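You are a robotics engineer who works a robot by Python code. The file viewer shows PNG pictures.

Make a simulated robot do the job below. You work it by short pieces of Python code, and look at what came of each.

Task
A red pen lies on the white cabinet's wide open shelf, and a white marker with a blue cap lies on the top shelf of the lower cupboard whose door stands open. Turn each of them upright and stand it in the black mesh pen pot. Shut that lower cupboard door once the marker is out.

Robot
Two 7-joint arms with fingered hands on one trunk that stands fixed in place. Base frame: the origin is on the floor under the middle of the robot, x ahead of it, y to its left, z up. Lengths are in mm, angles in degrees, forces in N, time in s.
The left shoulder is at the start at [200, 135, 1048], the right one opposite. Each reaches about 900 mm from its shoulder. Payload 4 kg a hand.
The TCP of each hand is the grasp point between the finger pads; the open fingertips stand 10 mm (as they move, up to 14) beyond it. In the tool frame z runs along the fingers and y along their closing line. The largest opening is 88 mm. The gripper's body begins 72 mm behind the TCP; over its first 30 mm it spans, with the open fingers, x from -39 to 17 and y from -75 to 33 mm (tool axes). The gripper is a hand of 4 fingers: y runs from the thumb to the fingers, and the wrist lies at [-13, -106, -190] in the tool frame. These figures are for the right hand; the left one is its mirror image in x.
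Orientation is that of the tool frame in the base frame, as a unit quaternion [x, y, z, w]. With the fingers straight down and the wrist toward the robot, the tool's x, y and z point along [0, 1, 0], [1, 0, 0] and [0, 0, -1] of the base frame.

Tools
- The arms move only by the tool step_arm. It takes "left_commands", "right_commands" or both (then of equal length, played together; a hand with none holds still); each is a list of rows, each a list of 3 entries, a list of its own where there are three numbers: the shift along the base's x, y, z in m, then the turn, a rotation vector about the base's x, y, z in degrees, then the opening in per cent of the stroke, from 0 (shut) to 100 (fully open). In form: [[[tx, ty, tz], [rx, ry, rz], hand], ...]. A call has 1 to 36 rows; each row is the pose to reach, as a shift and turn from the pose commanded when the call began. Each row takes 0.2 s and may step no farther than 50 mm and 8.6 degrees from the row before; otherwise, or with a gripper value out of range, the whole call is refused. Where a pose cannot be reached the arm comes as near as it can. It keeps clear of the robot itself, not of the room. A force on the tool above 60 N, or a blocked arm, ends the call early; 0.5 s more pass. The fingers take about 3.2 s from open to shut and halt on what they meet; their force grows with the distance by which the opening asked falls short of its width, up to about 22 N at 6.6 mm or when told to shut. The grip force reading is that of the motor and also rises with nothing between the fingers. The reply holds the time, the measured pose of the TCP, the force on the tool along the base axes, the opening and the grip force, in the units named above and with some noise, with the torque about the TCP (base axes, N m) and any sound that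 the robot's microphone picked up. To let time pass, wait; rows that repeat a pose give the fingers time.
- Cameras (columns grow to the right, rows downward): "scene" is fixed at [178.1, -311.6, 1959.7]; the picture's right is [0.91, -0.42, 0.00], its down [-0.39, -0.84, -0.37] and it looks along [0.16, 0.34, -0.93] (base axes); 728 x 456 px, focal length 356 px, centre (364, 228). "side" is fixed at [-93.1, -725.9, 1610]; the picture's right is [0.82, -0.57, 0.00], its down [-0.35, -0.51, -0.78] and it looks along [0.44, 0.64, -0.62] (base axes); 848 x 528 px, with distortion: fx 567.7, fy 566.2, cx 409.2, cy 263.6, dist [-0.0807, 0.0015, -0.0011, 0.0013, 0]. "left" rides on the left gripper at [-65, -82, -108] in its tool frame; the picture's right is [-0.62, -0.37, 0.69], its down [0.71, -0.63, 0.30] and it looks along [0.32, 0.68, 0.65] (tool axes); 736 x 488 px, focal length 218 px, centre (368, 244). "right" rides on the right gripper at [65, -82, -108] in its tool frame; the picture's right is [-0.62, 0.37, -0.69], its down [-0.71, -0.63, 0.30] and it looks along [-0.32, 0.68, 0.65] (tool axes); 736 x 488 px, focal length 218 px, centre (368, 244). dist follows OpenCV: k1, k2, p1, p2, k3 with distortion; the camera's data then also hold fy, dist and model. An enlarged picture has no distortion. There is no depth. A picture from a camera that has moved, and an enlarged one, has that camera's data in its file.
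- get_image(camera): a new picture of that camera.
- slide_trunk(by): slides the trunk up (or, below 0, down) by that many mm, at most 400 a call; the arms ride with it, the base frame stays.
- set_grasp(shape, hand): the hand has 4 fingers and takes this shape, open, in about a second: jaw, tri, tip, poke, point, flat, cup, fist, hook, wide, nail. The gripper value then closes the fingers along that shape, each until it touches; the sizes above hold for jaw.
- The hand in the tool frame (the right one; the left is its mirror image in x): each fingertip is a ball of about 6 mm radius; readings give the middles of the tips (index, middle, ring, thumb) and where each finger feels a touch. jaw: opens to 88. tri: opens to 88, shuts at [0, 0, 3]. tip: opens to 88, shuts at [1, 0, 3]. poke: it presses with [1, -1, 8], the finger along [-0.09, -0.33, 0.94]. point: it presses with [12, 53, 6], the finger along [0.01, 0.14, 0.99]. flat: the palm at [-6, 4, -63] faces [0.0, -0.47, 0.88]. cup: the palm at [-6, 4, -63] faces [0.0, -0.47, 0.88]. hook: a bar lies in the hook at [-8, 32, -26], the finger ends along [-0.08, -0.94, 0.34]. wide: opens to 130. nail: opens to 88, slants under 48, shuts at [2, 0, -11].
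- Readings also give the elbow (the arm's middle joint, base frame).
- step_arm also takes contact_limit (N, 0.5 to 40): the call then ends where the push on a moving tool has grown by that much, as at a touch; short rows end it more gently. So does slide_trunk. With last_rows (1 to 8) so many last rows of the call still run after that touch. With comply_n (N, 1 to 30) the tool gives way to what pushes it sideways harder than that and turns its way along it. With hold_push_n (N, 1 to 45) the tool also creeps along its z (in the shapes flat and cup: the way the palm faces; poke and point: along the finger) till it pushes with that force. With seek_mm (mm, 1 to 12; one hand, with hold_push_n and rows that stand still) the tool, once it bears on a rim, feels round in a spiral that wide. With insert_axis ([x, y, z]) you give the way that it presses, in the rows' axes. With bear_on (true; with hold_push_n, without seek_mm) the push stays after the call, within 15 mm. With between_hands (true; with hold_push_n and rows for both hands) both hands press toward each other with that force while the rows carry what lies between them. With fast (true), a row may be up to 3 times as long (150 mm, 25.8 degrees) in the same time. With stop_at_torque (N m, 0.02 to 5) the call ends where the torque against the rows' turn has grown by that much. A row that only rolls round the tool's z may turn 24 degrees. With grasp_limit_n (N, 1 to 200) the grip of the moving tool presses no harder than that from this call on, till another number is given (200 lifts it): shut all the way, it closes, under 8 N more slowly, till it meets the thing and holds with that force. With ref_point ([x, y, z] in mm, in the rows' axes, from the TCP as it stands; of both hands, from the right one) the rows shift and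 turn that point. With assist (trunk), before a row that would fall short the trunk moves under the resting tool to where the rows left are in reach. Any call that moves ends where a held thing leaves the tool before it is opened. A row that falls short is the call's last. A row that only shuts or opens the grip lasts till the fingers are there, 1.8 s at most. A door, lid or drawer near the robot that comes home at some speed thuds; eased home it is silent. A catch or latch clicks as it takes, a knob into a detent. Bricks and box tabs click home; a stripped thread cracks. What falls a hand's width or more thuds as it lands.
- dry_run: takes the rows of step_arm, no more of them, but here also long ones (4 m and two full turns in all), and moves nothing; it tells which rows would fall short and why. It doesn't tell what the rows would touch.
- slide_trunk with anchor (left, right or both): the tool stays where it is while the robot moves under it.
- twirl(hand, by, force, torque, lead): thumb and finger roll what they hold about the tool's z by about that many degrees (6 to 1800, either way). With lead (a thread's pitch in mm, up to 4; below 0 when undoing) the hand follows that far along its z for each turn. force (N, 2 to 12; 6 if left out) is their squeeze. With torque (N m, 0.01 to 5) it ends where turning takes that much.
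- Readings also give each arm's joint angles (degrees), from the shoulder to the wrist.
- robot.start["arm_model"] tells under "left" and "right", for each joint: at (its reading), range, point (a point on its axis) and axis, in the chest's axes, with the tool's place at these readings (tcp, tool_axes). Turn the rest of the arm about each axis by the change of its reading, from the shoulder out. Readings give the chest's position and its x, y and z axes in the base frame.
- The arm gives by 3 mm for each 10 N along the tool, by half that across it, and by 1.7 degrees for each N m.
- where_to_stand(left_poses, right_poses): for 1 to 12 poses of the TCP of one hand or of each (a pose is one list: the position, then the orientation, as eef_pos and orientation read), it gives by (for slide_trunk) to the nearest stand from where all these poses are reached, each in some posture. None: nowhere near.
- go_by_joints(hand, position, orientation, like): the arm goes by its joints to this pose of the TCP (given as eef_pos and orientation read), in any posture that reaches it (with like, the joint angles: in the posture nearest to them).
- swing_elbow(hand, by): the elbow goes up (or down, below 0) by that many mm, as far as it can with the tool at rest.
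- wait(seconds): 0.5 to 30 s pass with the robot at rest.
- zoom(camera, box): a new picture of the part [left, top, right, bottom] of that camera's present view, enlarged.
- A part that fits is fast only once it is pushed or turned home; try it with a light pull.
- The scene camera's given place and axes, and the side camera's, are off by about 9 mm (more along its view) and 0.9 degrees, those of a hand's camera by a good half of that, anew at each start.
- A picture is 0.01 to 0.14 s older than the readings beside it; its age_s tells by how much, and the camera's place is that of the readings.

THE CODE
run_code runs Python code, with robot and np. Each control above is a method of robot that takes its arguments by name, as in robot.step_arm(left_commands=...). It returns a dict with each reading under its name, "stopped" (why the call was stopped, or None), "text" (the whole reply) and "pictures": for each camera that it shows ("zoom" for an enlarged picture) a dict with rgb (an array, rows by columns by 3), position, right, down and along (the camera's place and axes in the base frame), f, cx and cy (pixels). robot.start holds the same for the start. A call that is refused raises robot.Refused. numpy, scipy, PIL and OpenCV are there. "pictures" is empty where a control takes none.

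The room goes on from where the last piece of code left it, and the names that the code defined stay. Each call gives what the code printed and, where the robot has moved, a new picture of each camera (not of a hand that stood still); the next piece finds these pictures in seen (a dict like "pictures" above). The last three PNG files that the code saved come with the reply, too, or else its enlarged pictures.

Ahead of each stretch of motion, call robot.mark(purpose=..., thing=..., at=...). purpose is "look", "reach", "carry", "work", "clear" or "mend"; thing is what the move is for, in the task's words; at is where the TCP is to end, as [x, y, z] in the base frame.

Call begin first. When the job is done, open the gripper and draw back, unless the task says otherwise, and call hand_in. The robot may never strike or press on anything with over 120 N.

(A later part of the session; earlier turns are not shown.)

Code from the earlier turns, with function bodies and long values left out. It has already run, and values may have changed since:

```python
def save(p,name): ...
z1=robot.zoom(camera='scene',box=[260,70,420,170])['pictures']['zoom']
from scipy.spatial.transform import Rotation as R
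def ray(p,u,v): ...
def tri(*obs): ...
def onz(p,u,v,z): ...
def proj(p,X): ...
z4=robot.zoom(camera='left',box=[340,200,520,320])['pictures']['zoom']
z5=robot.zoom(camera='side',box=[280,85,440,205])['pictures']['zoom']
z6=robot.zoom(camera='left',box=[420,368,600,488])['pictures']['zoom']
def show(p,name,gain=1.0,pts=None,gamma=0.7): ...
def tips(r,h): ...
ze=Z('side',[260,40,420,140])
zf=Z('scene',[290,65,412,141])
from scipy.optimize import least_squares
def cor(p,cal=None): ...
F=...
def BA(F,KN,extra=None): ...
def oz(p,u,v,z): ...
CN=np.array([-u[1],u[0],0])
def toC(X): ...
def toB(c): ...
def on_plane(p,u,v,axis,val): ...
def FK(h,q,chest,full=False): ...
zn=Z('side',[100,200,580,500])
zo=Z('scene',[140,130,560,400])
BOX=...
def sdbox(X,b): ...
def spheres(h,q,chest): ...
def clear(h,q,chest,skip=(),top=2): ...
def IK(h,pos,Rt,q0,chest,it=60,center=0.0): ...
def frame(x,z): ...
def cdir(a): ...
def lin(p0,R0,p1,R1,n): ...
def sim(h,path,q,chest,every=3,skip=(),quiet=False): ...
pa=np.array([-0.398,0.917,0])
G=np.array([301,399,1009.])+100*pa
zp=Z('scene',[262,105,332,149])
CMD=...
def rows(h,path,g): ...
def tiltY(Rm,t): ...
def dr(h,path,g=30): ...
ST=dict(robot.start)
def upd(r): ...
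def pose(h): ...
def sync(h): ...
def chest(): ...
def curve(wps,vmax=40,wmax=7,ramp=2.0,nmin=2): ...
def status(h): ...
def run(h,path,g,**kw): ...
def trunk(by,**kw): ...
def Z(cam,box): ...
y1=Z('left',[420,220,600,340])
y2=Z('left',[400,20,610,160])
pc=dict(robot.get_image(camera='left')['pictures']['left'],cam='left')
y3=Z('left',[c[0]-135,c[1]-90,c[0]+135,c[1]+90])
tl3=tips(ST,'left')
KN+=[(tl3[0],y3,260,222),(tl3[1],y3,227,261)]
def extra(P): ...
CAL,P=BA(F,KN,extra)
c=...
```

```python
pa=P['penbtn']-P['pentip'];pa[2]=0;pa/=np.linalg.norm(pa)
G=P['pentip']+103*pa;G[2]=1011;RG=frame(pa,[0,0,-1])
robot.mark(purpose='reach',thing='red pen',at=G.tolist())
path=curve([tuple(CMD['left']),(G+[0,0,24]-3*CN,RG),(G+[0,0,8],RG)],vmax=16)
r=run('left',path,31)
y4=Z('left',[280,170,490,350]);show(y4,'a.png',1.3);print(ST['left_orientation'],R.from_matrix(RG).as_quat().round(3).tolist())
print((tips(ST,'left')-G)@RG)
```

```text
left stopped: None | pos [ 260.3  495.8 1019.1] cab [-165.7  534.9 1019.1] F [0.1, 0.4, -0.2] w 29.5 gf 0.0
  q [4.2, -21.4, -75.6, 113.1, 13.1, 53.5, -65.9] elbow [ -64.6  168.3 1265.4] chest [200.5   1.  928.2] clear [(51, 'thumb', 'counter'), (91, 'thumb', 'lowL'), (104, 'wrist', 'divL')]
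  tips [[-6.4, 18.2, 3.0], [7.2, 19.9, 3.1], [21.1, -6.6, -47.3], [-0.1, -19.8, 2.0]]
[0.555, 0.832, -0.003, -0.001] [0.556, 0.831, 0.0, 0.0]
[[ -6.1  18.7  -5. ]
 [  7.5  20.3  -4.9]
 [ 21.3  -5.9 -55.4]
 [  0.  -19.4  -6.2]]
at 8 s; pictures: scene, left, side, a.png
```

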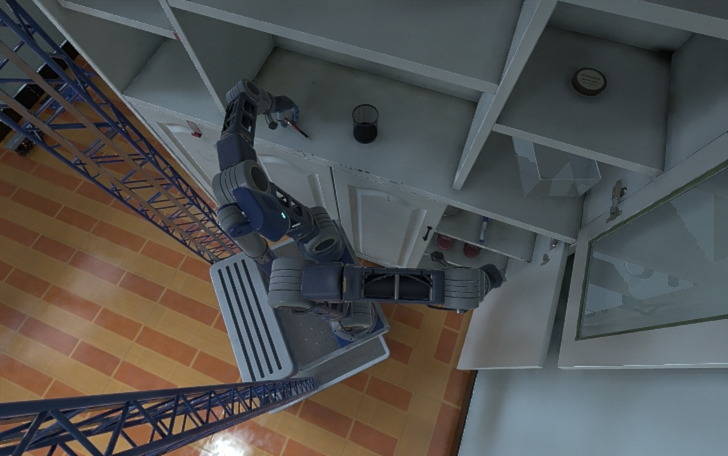

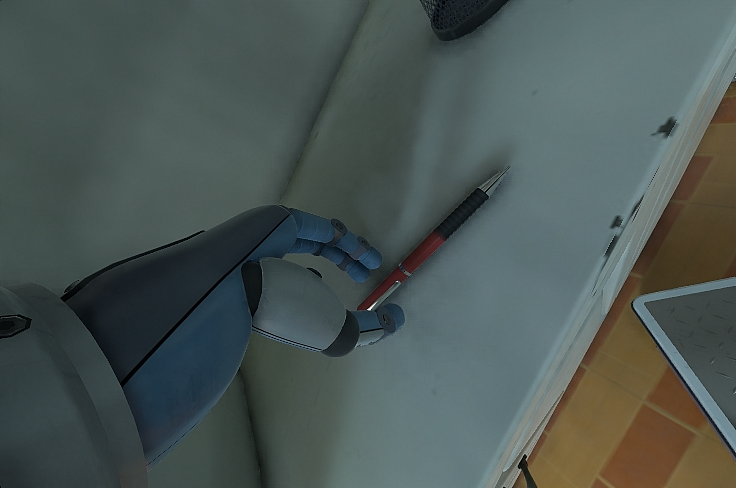

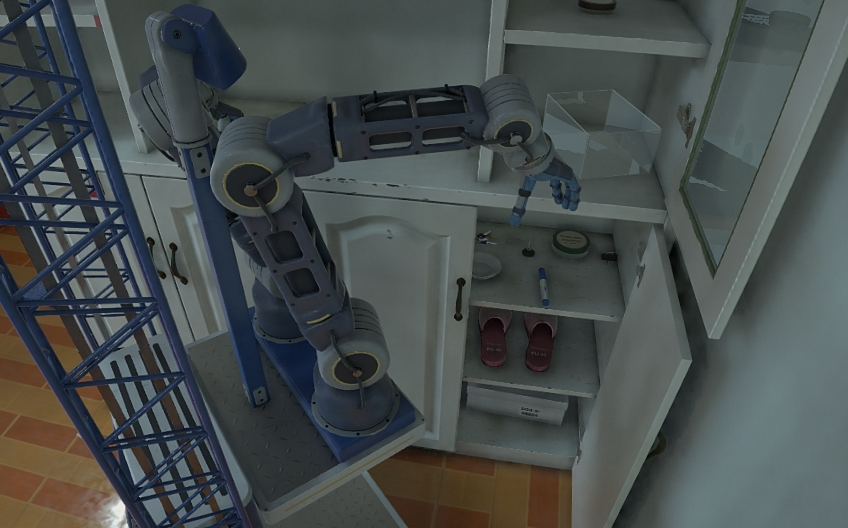

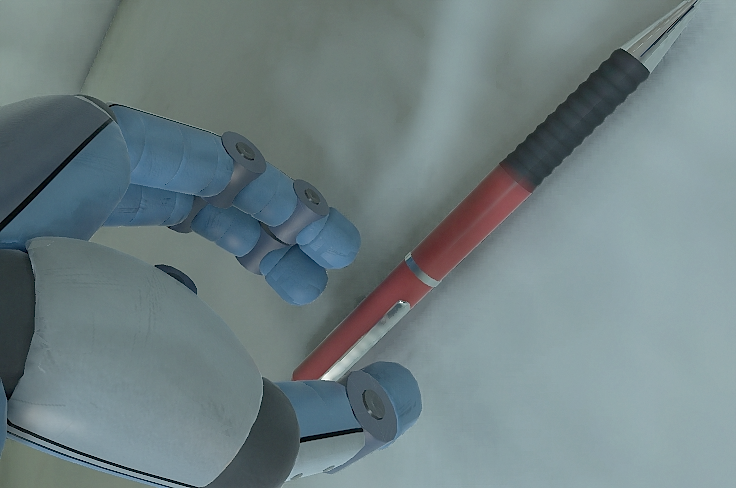

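```python
print((oz(y4,422,270,1007)-G)@RG,(oz(y4,636,60,1007)-G)@RG)
path=[(G+[0,0,z],RG) for z in(5,3,1.5,0,-1,-2,-3,-4,-5)]
r=run('left',path,31,contact_limit=2.5);print(r['text'][:900])
```

```text
[-18.2   0.9   4. ] [-82.6   1.1   4. ]
left stopped: stopped in row 8 (left hand): the force on the tool changed by as much as was asked; the commanded pose now lies on the row's line, as far along as the tool got | pos [ 260.2  497.  1009.8] cab [-166.6  535.7 1009.8] F [0.2, 1.4, -1.1] w 25.5 gf 7.1
  q [2.8, -21.7, -77.3, 114.3, 13.1, 51.9, -66.6] elbow [ -65.3  167.2 1268.1] chest [200.5   1.1 928.1] clear [(42, 'thumb', 'counter'), (81, 'thumb', 'lowL'), (103, 'wrist', 'divL')]
  tips [[-7.4, 16.1, 2.8], [6.3, 16.3, 2.4], [21.6, -6.0, -49.2], [-1.1, -12.7, 0.6]]
clock: 9.9
left_eef_pos: [260.2, 497.0, 1009.8]
left_orientation: [0.555, 0.832, -0.003, -0.001]
left_contact_force: [0.2, 1.4, -1.1]
left_wrist_torque: [-0.01, 0.0, -0.01]
left_gripper_width: 25.5
left_grip_force: 7.1
left_shape: tri
left_fingertips: [[-7.4, 16.1, 2.8], [6.3, 16.3, 2.4], [21.6, -6.0, -49.2], [-1.1, -12.7, 0.6]]
left_joint angles: [2.8, -21.7, -77.3, 114.3, 13.1, 51.9, -66.6]
left_elbow: [71.8, 164.5, 1268.1]
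right_eef_pos: [492.1, -239.8, 1139.3]
right_orientation: [0.707, 0.707, 0.0, -0.001]
right_contact_force: [0.0, -0.7, 0.4]
right_wrist_torque: [0.05, 0.0, 0.01]
right_gripper_width: 87.5
right_grip_force: 0.0
right_shape: jaw
right_fingertips: [[5.8, 48.8, 1.9], [-8.2, 49.9, 3.1], [-23.2, 50.3, -0.6], [0.2, -49.8, 0.5]]
right_joint angles: [21.0, -21.8, -6.9, 108.9, 16.1, 60.4, -32.1]
right_elbow: [105.5, -103.7, 1275.8]
left joints allow a turn about the tool's z
at 10 s; pictures: scene, left, side
```

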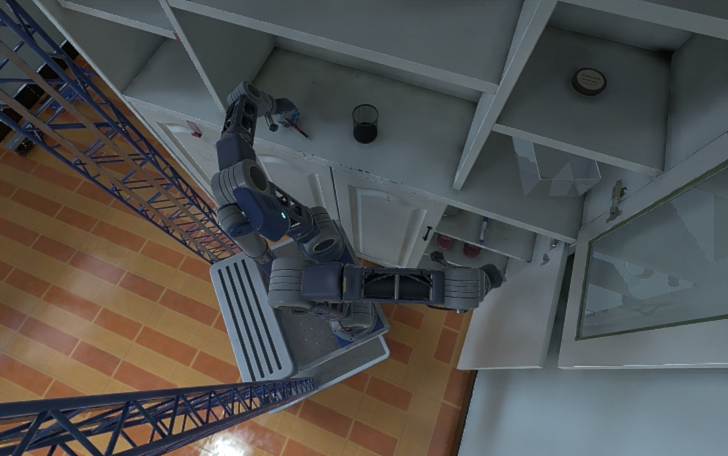

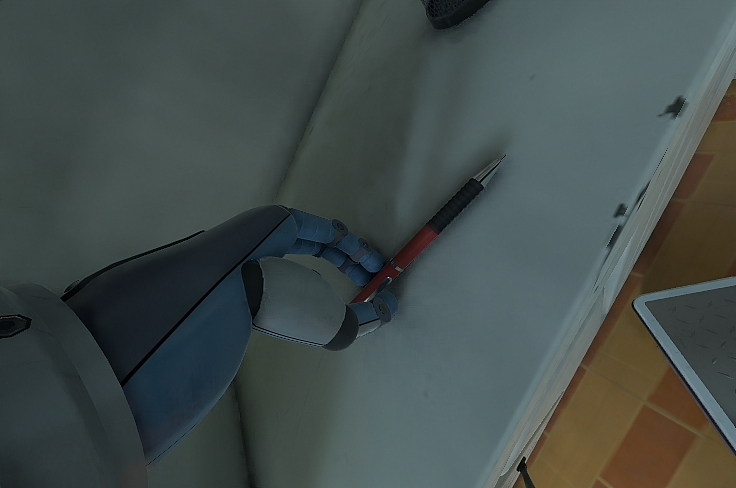

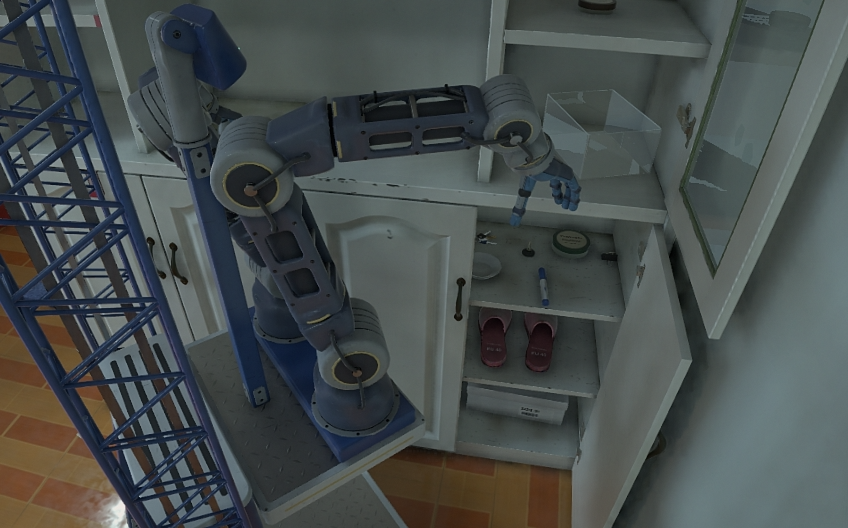

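```python
print(r['text'][850:])
y5=Z('left',[300,200,480,340]);show(y5,'a.png',1.6)
```

```text
75.8]
left joints allow a turn about the tool's z of: [140.0, -230.0]
trunk travel left (down, up): [-383.0, 387.0]
chest position: [200.5, 1.1, 928.1]
chest axes: [[1.0, 0.0, -0.0007], [0.0, 1.0, -0.0002], [0.0007, 0.0002, 1.0]]
stopped in row 8 (left hand): the force on the tool changed by as much as was asked; the commanded pose now lies on the row's line, as far along as the tool got
at 10 s; pictures: a.png
```

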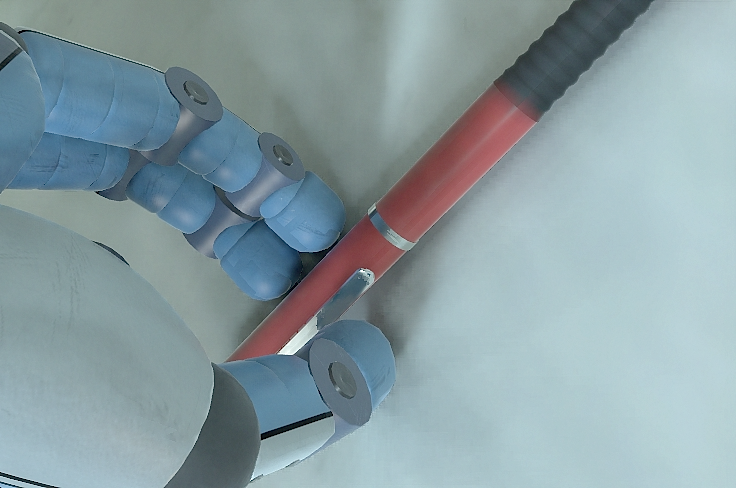

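```python
r=run('left',[tuple(CMD['left'])]*2,0,grasp_limit_n=9)
def touch(r,h): print([l for l in r['text'].split('\n') if not any(l.startswith(k) for k in('clock','left_eef','right_eef','left_ori','right_ori','left_joint','right_joint','left_elb','right_elb','chest','trunk','left_shape','right_shape','left_fingertips','right_fingertips','left_contact','right_contact','left_grip','right_grip',('right' if h=='left' else 'left')))])
touch(r,'left')
y5=Z('left',[300,200,480,340]);show(y5,'a.png',1.6)
```

```text
left stopped: None | pos [ 260.6  496.1 1010.8] cab [-165.7  535.3 1010.8] F [-0.6, 0.1, 2.9] w 8.0 gf 8.6
  q [3.2, -21.8, -77.0, 114.2, 13.0, 52.2, -66.6] elbow [ -62.5  164.8 1265.4] chest [200.5   1.  928.2] clear [(43, 'thumb', 'counter'), (82, 'thumb', 'lowL'), (103, 'wrist', 'divL')]
  tips [[-6.8, 10.0, 4.4], [8.0, 9.5, 2.8], [21.4, -7.0, -51.3], [-0.2, -10.4, 2.4]]
['left_mean force: [0.17, 0.33, 1.77]', 'left_wrist_torque: [0.0, 0.02, -0.04]', 'left_touch: [[-7.1, 5.4, 5.7], [7.6, 6.2, 3.7], -, [0.0, -6.1, 2.9]]', "left joints allow a turn about the tool's z of: [140.0, -230.0]"]
at 12 s; pictures: scene, left, side, a.png
```

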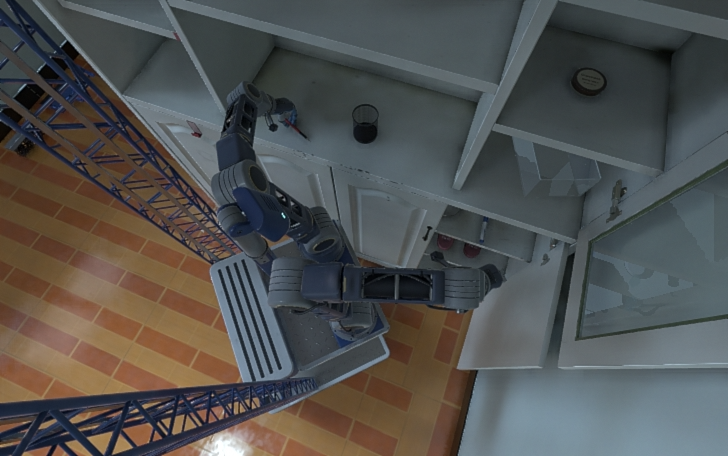

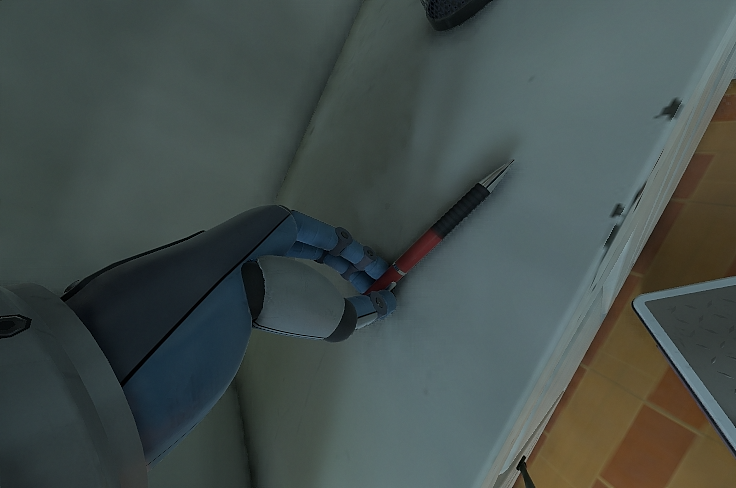

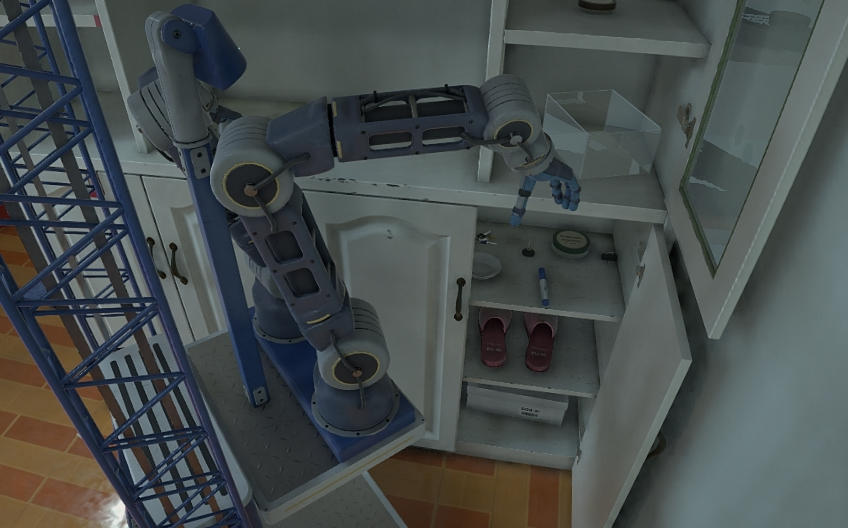

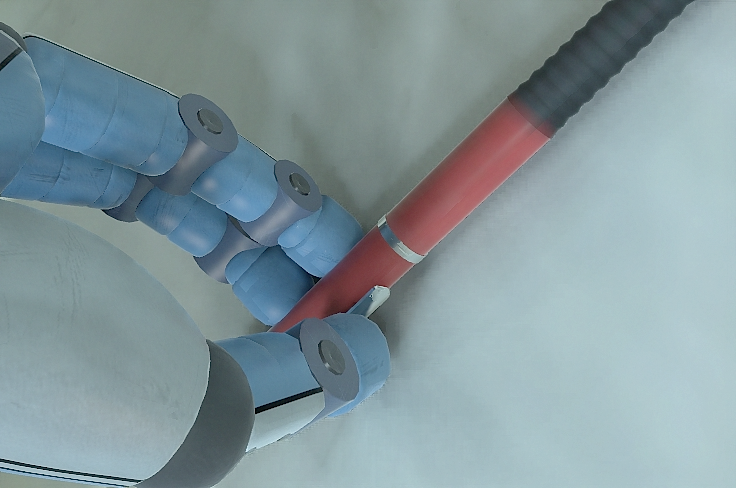

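```python
def circ(c,r,z,n=60): 
    a=np.linspace(0,2*np.pi,n,endpoint=False);return np.c_[c[0]+r*np.cos(a),c[1]+r*np.sin(a),np.full(n,z)]
# far outer edge of the top rim, near outer edge of the foot
top=[(z4,105,310),(z4,120,236),(z4,180,161),(z4,240,140),(z4,124,386),(z4,170,430),(y2,153,250),(y2,190,163),(y2,290,65),(y2,385,28),(ze,435,337),(ze,343,376),(ze,527,370),(zf,372,296),(zf,529,296),(zf,400,249),(zf,500,248)]
bot=[(z4,505,345),(z4,480,416),(z4,440,450),(y2,320,459),(y2,420,420),(y2,480,358),(z5,355,318),(z5,300,308),(z5,410,304),(z1,480,336),(z1,440,322),(z1,520,320)]
def rs(x):
    return [np.linalg.norm(oz(p,u,v,x[3])[:2]-x[:2])-x[2] for p,u,v in top]+[np.linalg.norm(oz(p,u,v,1001.5)[:2]-x[:2])-x[2] for p,u,v in bot]
s=least_squares(rs,[470,355,42,1095],loss='soft_l1');print(s.x,s.fun);POT=s.x
show(cor(y2),'a.png',1.3,np.r_[circ(POT,POT[2],POT[3]),circ(POT,POT[2],1001.5)])
show(cor(z5),'b.png',1.3,np.r_[circ(POT,POT[2],POT[3]),circ(POT,POT[2],1001.5)])
pc=dict(seen['left'],cam='left');t,Rt=pose('left');TIP=(oz(pc,514,159,1007)-t)@Rt;print('tip in tool',TIP)
```

```text
[ 472.1  355.2   40.9 1096.7] [ 0.6  0.5 -0.2 -0.5  0.8  0.9  1.2 -0.1  1.3  0.6 -2.9 -0.2 -0.4 -0.4 -0.4 -0.8 -0.8  0.2 -0.1 -0.5  0.1 -1.1 -0.6  4.4  3.   1.7 -0.3 -0.3 -1.5]
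tip in tool [-101.8   -4.9    3.9]
at 12 s; pictures: a.png, b.png
```

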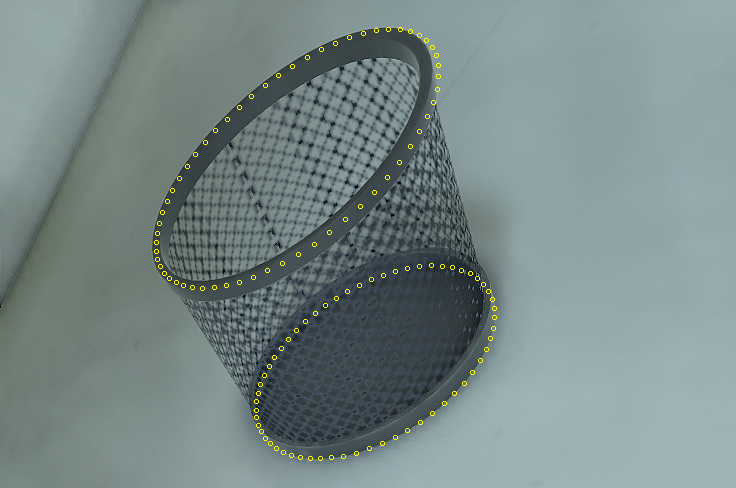

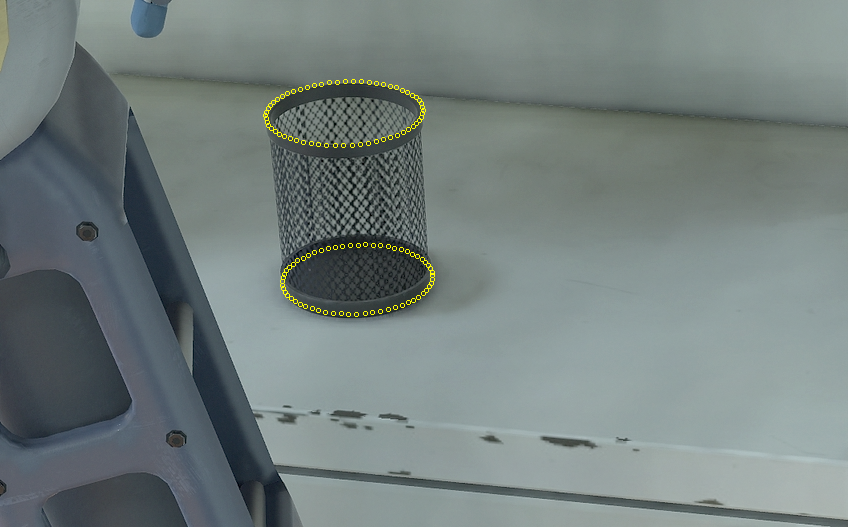

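```python
BOX['pot']=([42,544,1001],[125,626,1097])
p0,R0=CMD['left'];qL=np.array(ST['left_joint angles'])
def penplan(a,t):
    RP=tiltY(frame([0,0,1],cdir(a)),-t);hov=np.array([POT[0],POT[1],1122])-RP@TIP
    m=lin(p0,R0,hov,RP,10)
    w=[(p0,R0),(p0+[0,0,25],R0),(np.r_[m[1][0][:2],1130],m[3][1]),(np.r_[m[5][0][:2],1215],m[7][1]),(hov,RP)]
    return curve(w,vmax=35,wmax=7.5),hov,RP
for a in(20,30,40,50):
    path,hov,RP=penplan(a,14);full=path+lin(hov,RP,hov-[0,0,110],RP,4)
    q,w=sim('left',full,qL,chest(),quiet=True,skip=('pot',))
    print(a,len(path),dr('left',full,0),q.round(),w,toC(FK('left',q,chest(),True)[2][3]))
path,hov,RP=penplan(35,14)
print(np.array([toC(p+Rm@TIP) for p,Rm in path]))
```

```text
20 23 OK [ -64.  -74.  -64.  104.    4.   73. -146.] (-5, 'elbow', 'counter') [-267.   379.2 1044.5]
30 22 OK [ -58.  -72.  -63.  109.    4.   63. -144.] (29, 'elbow', 'counter') [-276.8  345.8 1053.6]
40 21 OK [ -52.  -71.  -61.  115.    3.   53. -142.] (48, 'cam', 'counter') [-281.8  312.5 1064.6]
50 20 OK [ -47.  -68.  -59.  121.    2.   43. -138.] (48, 'cam', 'counter') [-281.5  279.8 1078.8]
[[ -74.4  492.2 1014.8]
 [ -75.5  489.8 1035.7]
 [ -78.   482.4 1049.1]
 [ -78.6  476.6 1058.4]
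 [ -77.7  472.2 1064.8]
 [ -75.8  469.4 1069.2]
 [ -73.4  468.1 1072.6]
 [ -70.9  468.2 1075.9]
 [ -68.7  469.6 1080.3]
 [ -66.2  472.4 1086.4]
 [ -62.5  476.9 1093.8]
 [ -57.2  483.  1101.8]
 [ -50.3  490.6 1109.5]
 [ -41.4  499.8 1116.2]
 [ -30.3  510.3 1121. ]
 [ -17.   522.2 1123.1]
 [  -0.   535.6 1122.7]
 [  23.5  550.8 1122.5]
 [  52.   567.5 1122.3]
 [  75.6  580.5 1122.1]
 [  83.6  584.9 1122. ]]
at 12 s; pictures: scene, side
```

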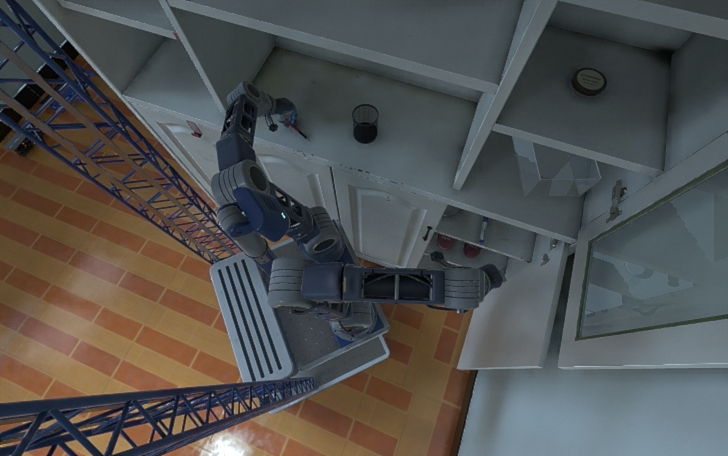

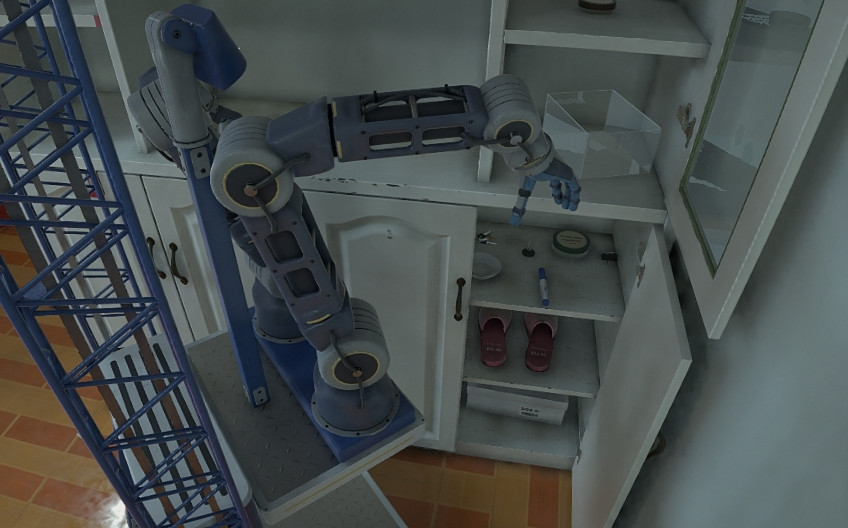

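```python
path,hov,RP=penplan(42,14)
robot.mark(purpose='carry',thing='red pen',at=(hov-[0,0,110]).tolist())
r=run('left',[(p0+[0,0,z],R0) for z in(5,13,23,35)],0);touch(r,'left')
y6=Z('left',[330,130,570,340]);show(y6,'a.png',1.5)
```

```text
left stopped: None | pos [ 261.   496.2 1044.4] cab [-165.5  535.7 1044.4] F [0.2, -0.1, 0.0] w 8.0 gf 8.9
  q [6.1, -21.1, -72.7, 109.4, 12.7, 57.5, -63.7] elbow [ -56.6  164.6 1266.6] chest [200.6   1.  928.2] clear [(77, 'thumb', 'counter'), (104, 'wrist', 'divL'), (115, 'thumb', 'lowL')]
  tips [[-6.8, 10.0, 4.4], [8.0, 9.5, 2.8], [21.0, -4.1, -54.7], [-0.2, -10.4, 2.4]]
['left_wrist_torque: [-0.02, 0.0, 0.02]', 'left_touch: [[-7.1, 5.5, 5.0], [7.9, 6.2, 4.7], -, [0.1, -6.6, 4.3]]', "left joints allow a turn about the tool's z of: [100.0, -220.0]"]
at 13 s; pictures: scene, left, side, a.png
```

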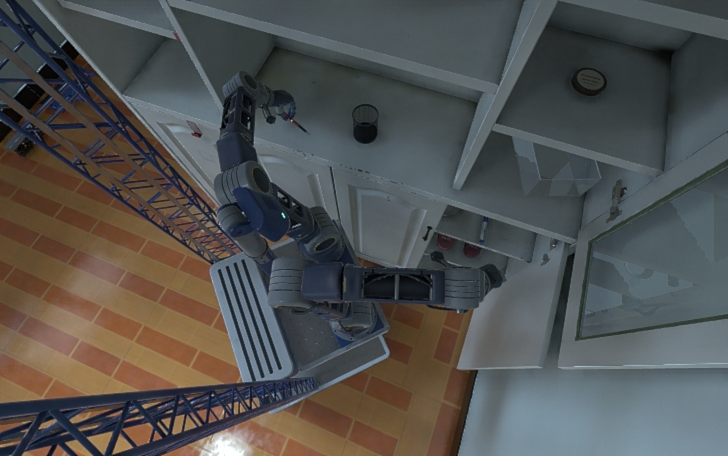

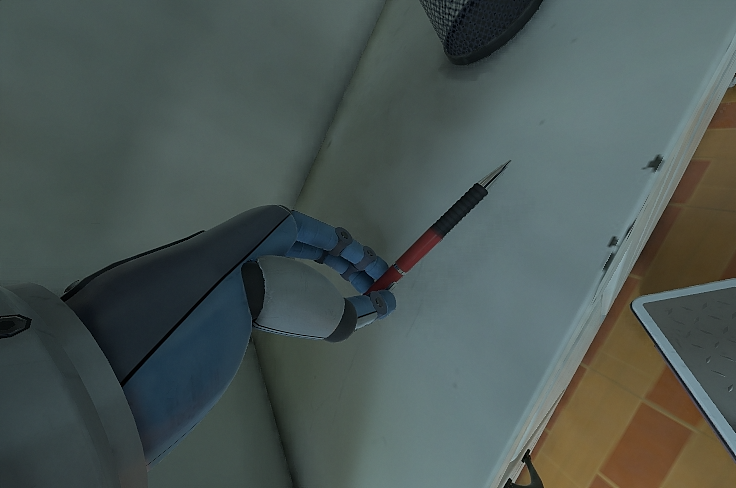

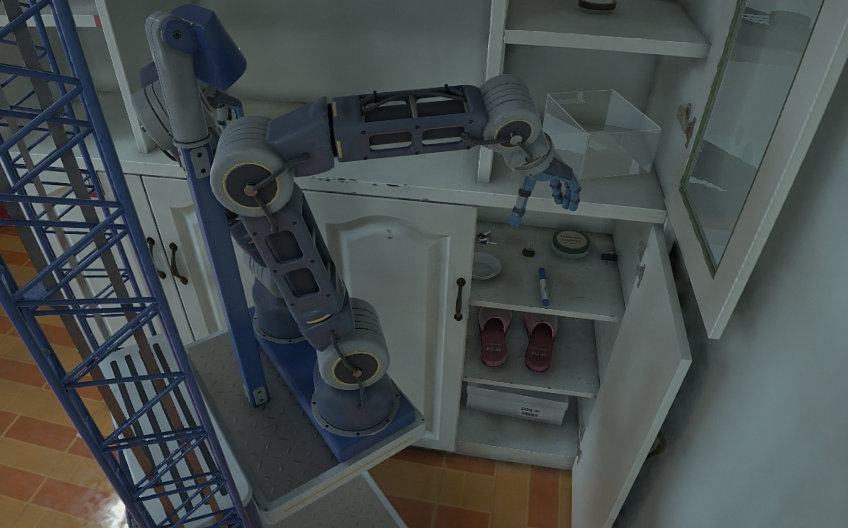

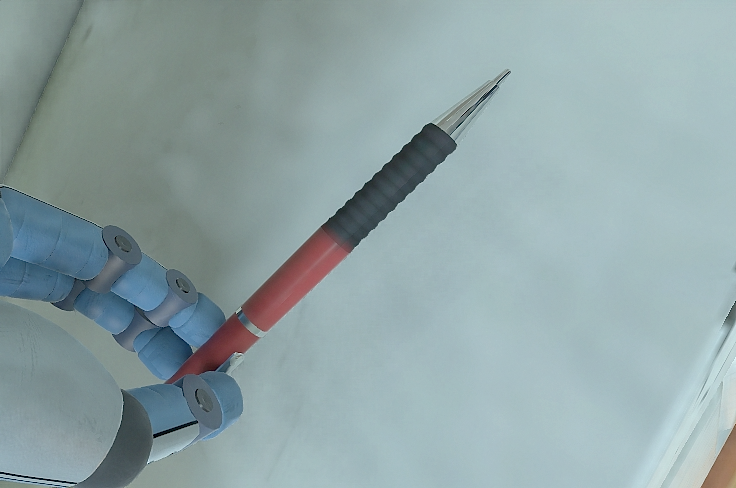

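```python
p1,R1=CMD['left'];m=lin(p1,R1,hov,RP,10)
path=curve([(p1,R1),(np.r_[m[1][0][:2],1135],m[3][1]),(np.r_[m[5][0][:2],1215],m[7][1]),(hov,RP)],vmax=35,wmax=7.5)
d=dr('left',path,0);print(d)
if d=='OK':
    r=run('left',path,0);touch(r,'left')
    y7=Z('scene',[300,50,450,160]);t,Rt=pose('left');show(cor(y7),'a.png',1.4,[t+Rt@TIP])
    y8=Z('side',[260,10,460,170]);show(cor(y8),'b.png',1.4,[t+Rt@TIP])
```

```text
OK
left stopped: None | pos [ 494.2  350.6 1222.7] cab [ 102.5  597.2 1222.7] F [0.9, 0.3, 0.6] w 6.1 gf 9.2
  q [-41.7, -44.4, -64.7, 99.6, 33.1, 67.0, -155.5] elbow [-195.7  256.7 1197.3] chest [200.6   1.2 927.9] clear [(62, 'wrist', 'upshelf'), (100, 'cam', 'pot'), (147, 'upper', 'counter')]
  tips [[-7.5, 9.2, 3.6], [8.0, 9.5, 2.8], [21.0, -4.1, -54.7], [0.6, -10.2, 2.5]]
['left_wrist_torque: [0.04, -0.02, 0.0]', 'left_touch: [[-7.6, 5.9, 4.9], [7.9, 6.3, 4.1], -, [0.8, -5.9, 3.8]]', "left joints allow a turn about the tool's z of: [110.0, -60.0]"]
at 18 s; pictures: scene, left, side, a.png, b.png
```

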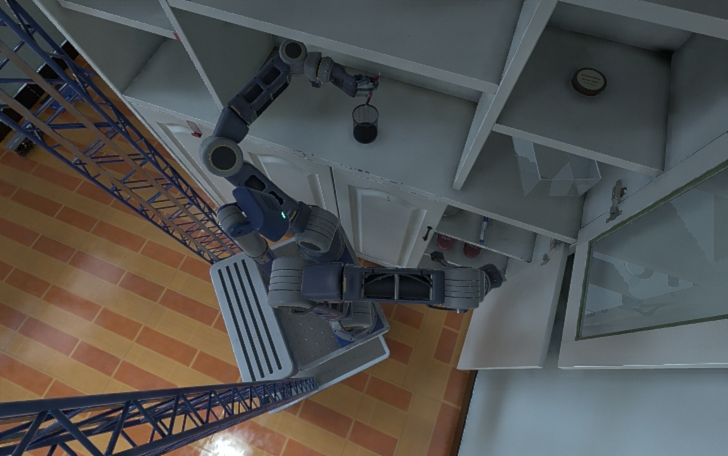

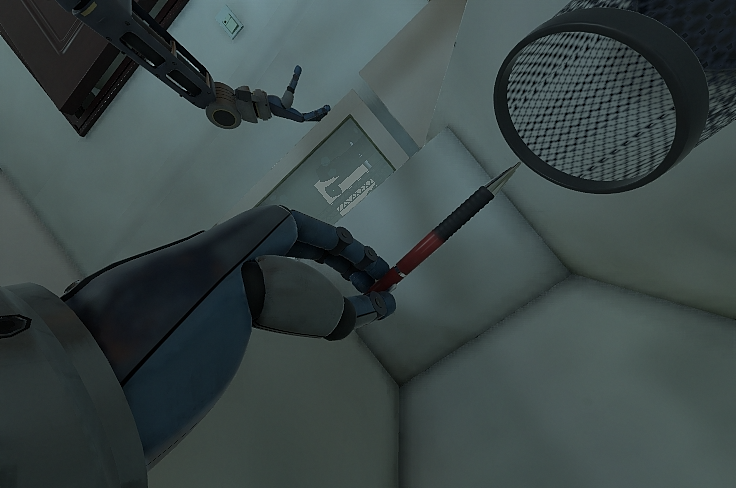

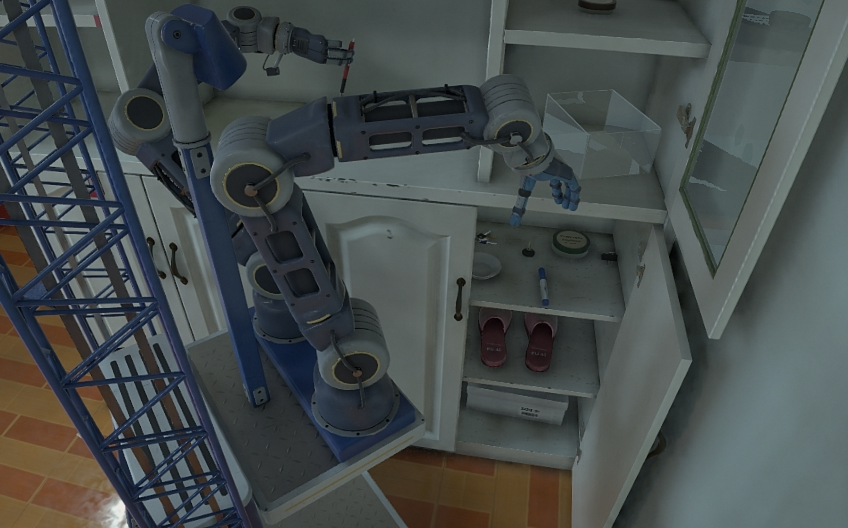

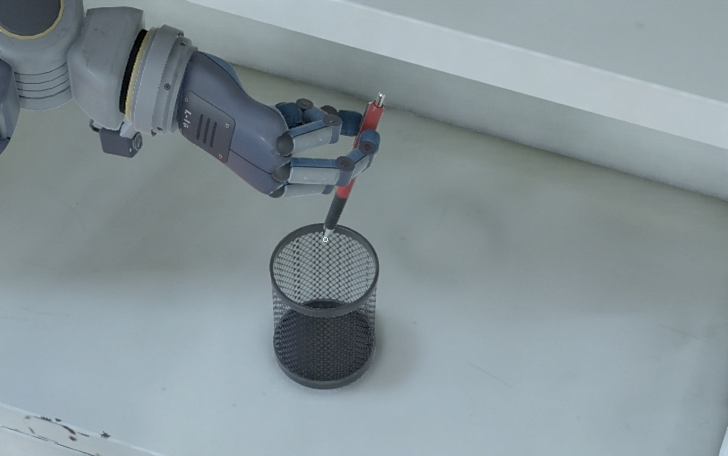

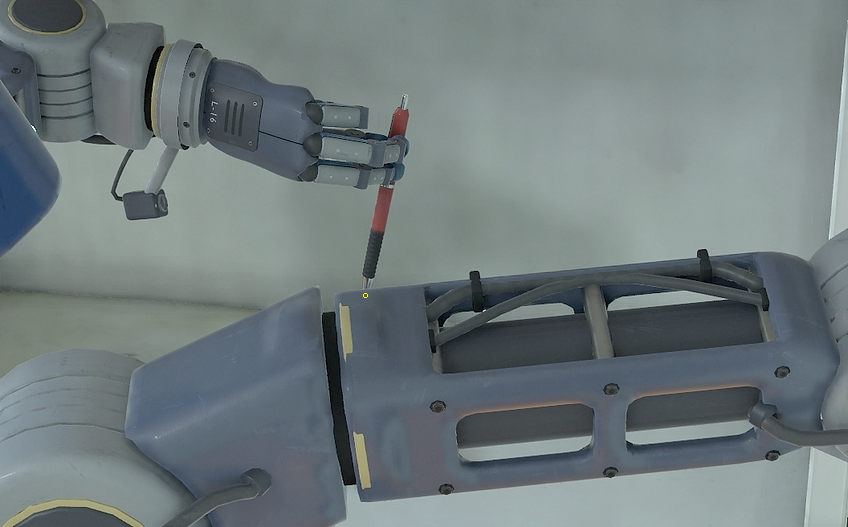

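```python
pc=dict(seen['left'],cam='left');X,e=tri((cor(pc),521,162),(cor(y7),325,245));print(X,e)
off=np.r_[POT[:2]-X[:2],0]
A=hov+off;A[2]=1126;B=A.copy();B[2]=1109
path=curve([tuple(CMD['left']),(A,RP)],vmax=24)
d=dr('left',path+[(B,RP)],0);print(d)
sim('left',path+[(B,RP)],np.array(ST['left_joint angles']),chest(),every=3)
if d=='OK':
    r=run('left',path,0);touch(r,'left')
    y7=Z('scene',[300,60,450,160]);show(cor(y7),'a.png',1.4)
```

```text
[ 473.7  357.1 1118.6] [0.7 0.7]
OK
0 [ 102.4  595.1 1215.7] [ -41.  -45.  -65.  101.   33.   66. -156.] 0.0 [(69, 'wrist', 'upshelf'), (95, 'cam', 'pot')]
3 [ 102.5  593.4 1149.9] [ -42.  -51.  -67.  111.   30.   60. -162.] 0.0 [(49, 'thumb', 'pot'), (86, 'cam', 'counter')]
6 [ 102.6  592.8 1109. ] [ -43.  -55.  -70.  117.   27.   56. -164.] 0.0 [(8, 'thumb', 'pot'), (46, 'cam', 'counter')]
left stopped: None | pos [ 491.3  346.3 1125.3] cab [ 103.5  592.1 1125.3] F [0.2, -0.1, 0.4] w 5.8 gf 9.2
  q [-46.4, -61.3, -64.3, 114.5, 16.5, 53.9, -152.4] elbow [-259.3  279.9 1116.6] chest [200.6   1.2 928.1] clear [(26, 'thumb', 'pot'), (63, 'cam', 'counter'), (134, 'fore', 'divL')]
  tips [[-7.3, 9.0, 3.7], [8.0, 9.5, 2.8], [21.0, -4.1, -54.7], [0.6, -9.8, 3.0]]
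['left_wrist_torque: [0.02, 0.02, 0.01]', 'left_touch: [[-8.3, 5.3, 5.5], [8.6, 6.4, 3.9], -, [0.1, -6.6, 3.4]]', "left joints allow a turn about the tool's z of: [120.0, -70.0]"]
at 20 s; pictures: scene, left, side, a.png
```

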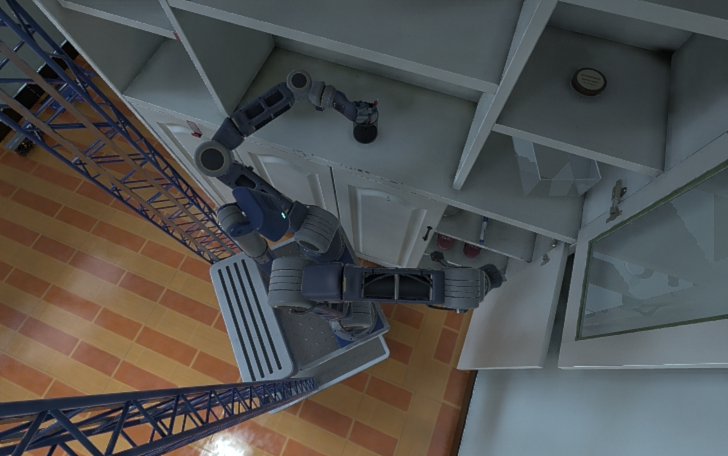

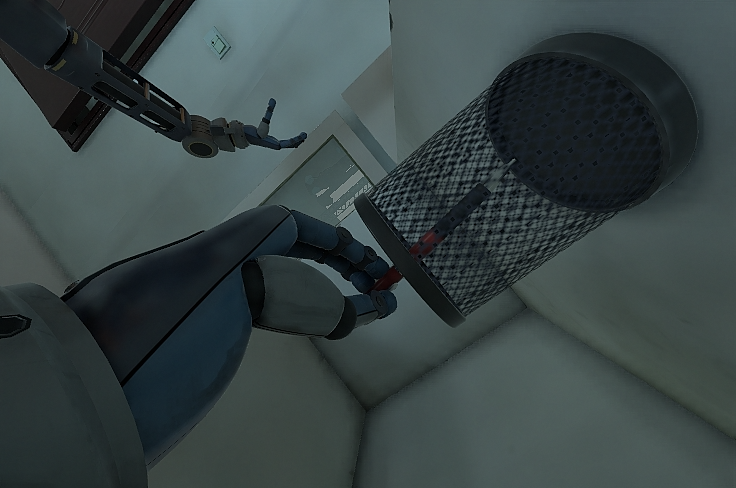

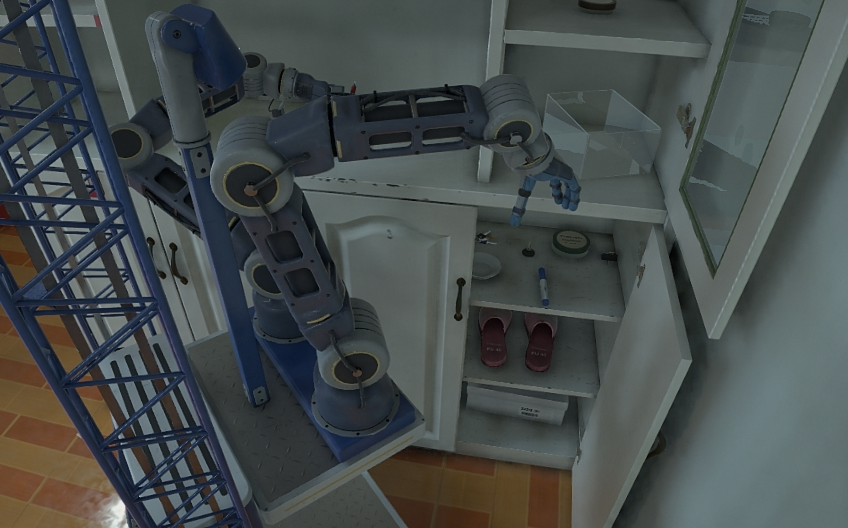

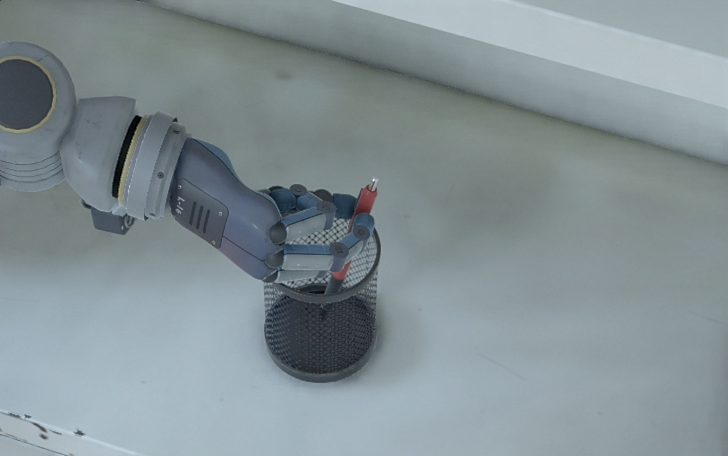

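```python
path=[(np.r_[A[:2],z],RP) for z in(1122,1118,1115,1113,1111.5)]
r=run('left',path,0,contact_limit=2.5)
robot.mark(purpose='clear',thing='red pen',at=CMD['left'][0].tolist())
r=run('left',[tuple(CMD['left'])]*2,[20,42]);touch(r,'left')
y7=Z('scene',[300,60,450,160]);show(cor(y7),'a.png',1.4)
```

```text
left stopped: None | pos [ 491.6  346.7 1109.5] cab [ 103.4  592.6 1109.5] F [0.3, 1.0, -0.5] w 5.8 gf 8.5
  q [-46.6, -62.5, -65.5, 116.2, 15.6, 52.8, -153.5] elbow [-266.7  280.4 1109.7] chest [200.6   1.2 928. ] clear [(12, 'thumb', 'pot'), (49, 'cam', 'counter'), (126, 'cam', 'lowL')]
  tips [[-7.3, 9.0, 3.7], [8.0, 9.5, 2.8], [21.0, -4.1, -54.7], [0.6, -9.8, 3.0]]
left stopped: None | pos [ 491.5  346.9 1109.7] cab [ 103.2  592.7 1109.7] F [-0.7, 0.9, -1.1] w 34.5 gf 0.1
  q [-46.6, -62.5, -65.5, 116.2, 15.6, 52.9, -153.5] elbow [-266.7  280.4 1109.7] chest [200.6   1.2 928. ] clear [(12, 'thumb', 'pot'), (49, 'cam', 'counter'), (126, 'cam', 'lowL')]
  tips [[-7.9, 24.4, 3.9], [7.1, 24.0, 2.9], [21.3, -6.7, -46.6], [-0.1, -24.8, 3.4]]
['left_mean force: [-0.01, 0.07, 0.22]', 'left_wrist_torque: [-0.01, 0.01, -0.01]', "left joints allow a turn about the tool's z of: [120.0, -60.0]"]
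at 23 s; pictures: scene, left, side, a.png
```

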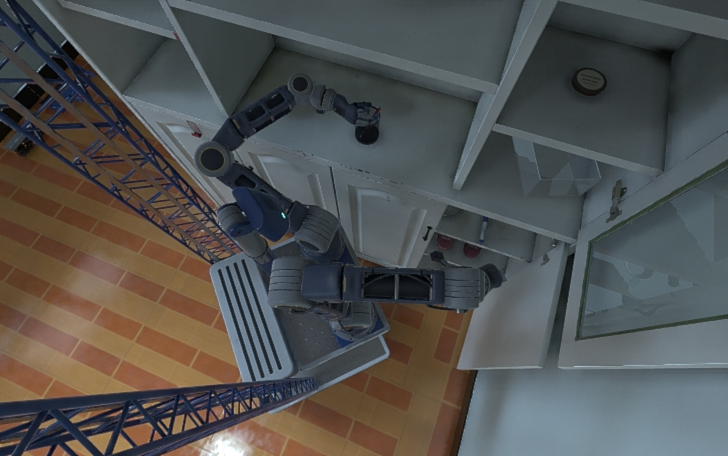

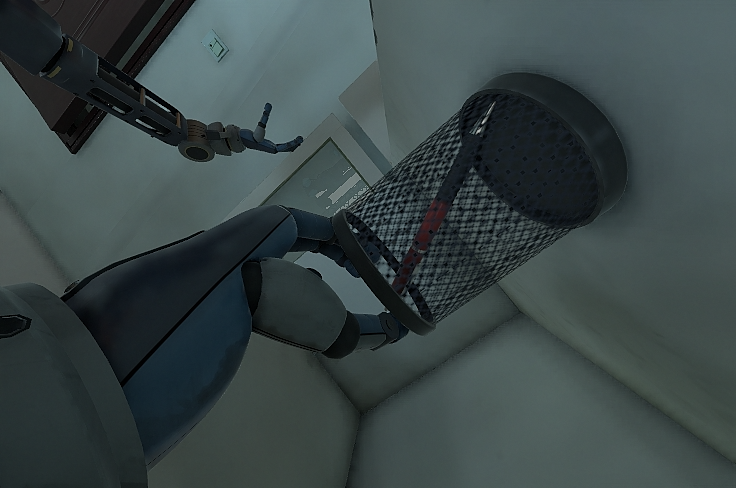

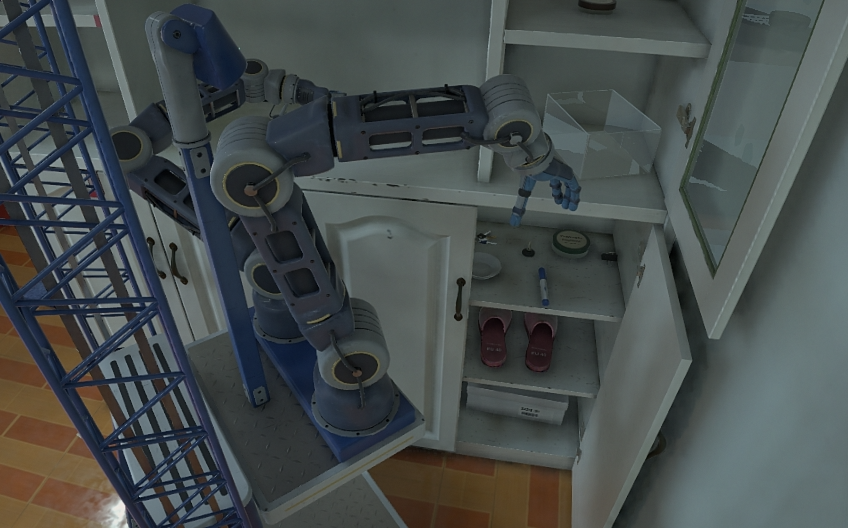

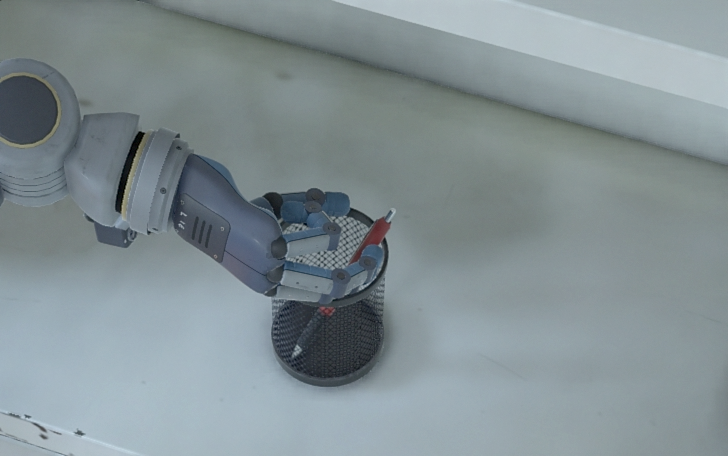

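```python
pc=dict(seen['left'],cam='left')
y9=Z('left',[320,60,660,350]);show(cor(y9),'a.png',2.0,np.r_[circ(POT,POT[2],POT[3]),circ(POT,POT[2],1001.5)])
y10=Z('scene',[330,95,410,150]);show(cor(y10),'b.png',1.6)
X,e=tri((cor(pc),494,102),(cor(y7),293,358));print(X,e)
o,d=ray(cor(y7),393,210);ts=np.linspace(900,1300,4000);Q=o+ts[:,None]*d;i=np.argmin(np.abs(np.linalg.norm(Q-X,axis=1)-140.7)+1000*(Q[:,2]<1080));print(Q[i],np.degrees(np.arccos((Q[i]-X)[2]/140.7)))
```

```text
[ 443.8  341.7 1007. ] [0.2 0.2]
[ 518.1  340.9 1126.5] 31.86098423818186
at 23 s; pictures: a.png, b.png
```

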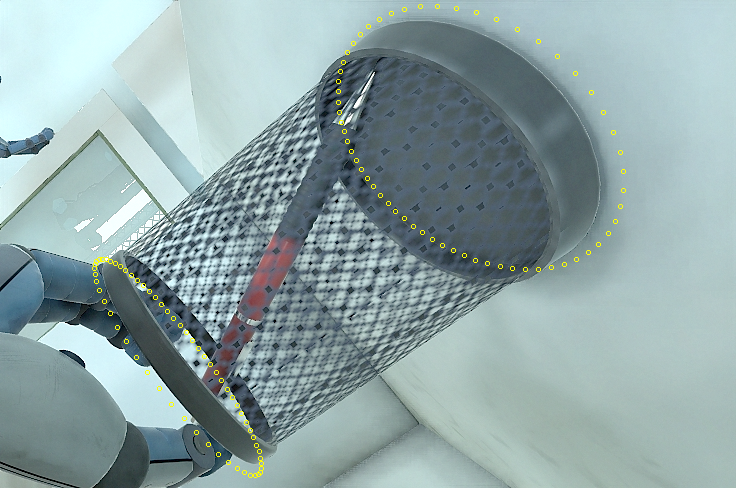

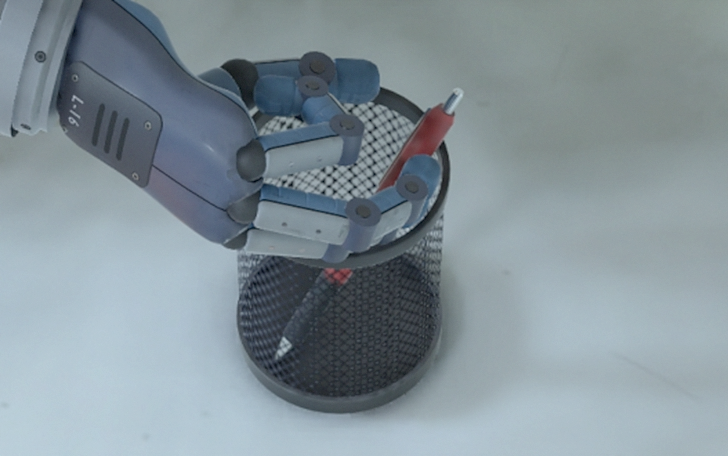

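```python
p0,R0=CMD['left'];qL=np.array(ST['left_joint angles'])
PK=toB([-120,440,1190]);RK=tiltY(frame([0,0,1],cdir(48)),-24)
path=curve([(p0,R0),(p0+[0,0,12]-2*cdir(42),R0),(p0+[0,0,38]-50*cdir(42),R0),(PK,RK)],vmax=38,ramp=3)
d=dr('left',path,42);print(d);q,w=sim('left',path,qL,chest(),every=2)
if d=='OK' and w[0]>5:
    robot.mark(purpose='clear',thing='red pen',at=PK.tolist())
    r=run('left',path,42)
    y10=Z('scene',[330,92,410,148]);show(cor(y10),'b.png',1.6)
    y11=Z('right',[130,100,330,240]);show(cor(y11),'a.png',1.6,[P['mtail'],P['mcap']])
```

```text
OK
0 [ 102.1  592.4 1117.6] [ -46.  -62.  -65.  116.   16.   53. -153.] 0.0 [(17, 'thumb', 'pot'), (54, 'cam', 'counter')]
2 [  75.   567.4 1145.5] [ -40.  -62.  -61.  114.   18.   59. -150.] 0.0 [(52, 'thumb', 'pot'), (82, 'cam', 'counter')]
4 [  19.3  524.5 1166.5] [ -30.  -62.  -56.  110.   18.   70. -146.] 0.0 [(106, 'thumb', 'pot'), (109, 'cam', 'counter')]
6 [ -40.3  484.7 1182.2] [ -23.  -62.  -55.  104.   18.   82. -141.] 0.0 [(90, 'wrist', 'divL'), (96, 'wrist', 'upshelf')]
8 [ -98.3  451.3 1189.4] [ -19.  -63.  -55.   96.   16.   94. -138.] 0.0 [(64, 'wrist', 'divL'), (102, 'wrist', 'upshelf')]
10 [-120.  440. 1190.] [ -18.  -64.  -55.   93.   15.   98. -137.] 0.0 [(62, 'wrist', 'divL'), (107, 'wrist', 'upshelf')]
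left stopped: None | pos [ 223.   395.2 1190.4] cab [-121.1  437.3 1190.4] F [-0.3, 0.5, -0.2] w 35.2 gf 0.1
  q [-37.8, -82.5, -32.1, 93.0, -7.0, 96.0, -107.1] elbow [-307.2  212.  1006.2] chest [200.4   1.2 928.3] clear [(58, 'wrist', 'divL'), (111, 'wrist', 'upshelf'), (149, 'elbow', 'counter')]
  tips [[-8.1, 25.5, 4.4], [7.4, 25.1, 2.9], [21.3, -6.7, -46.6], [-0.2, -25.5, 3.3]]
at 26 s; pictures: scene, left, side, b.png, a.png
```

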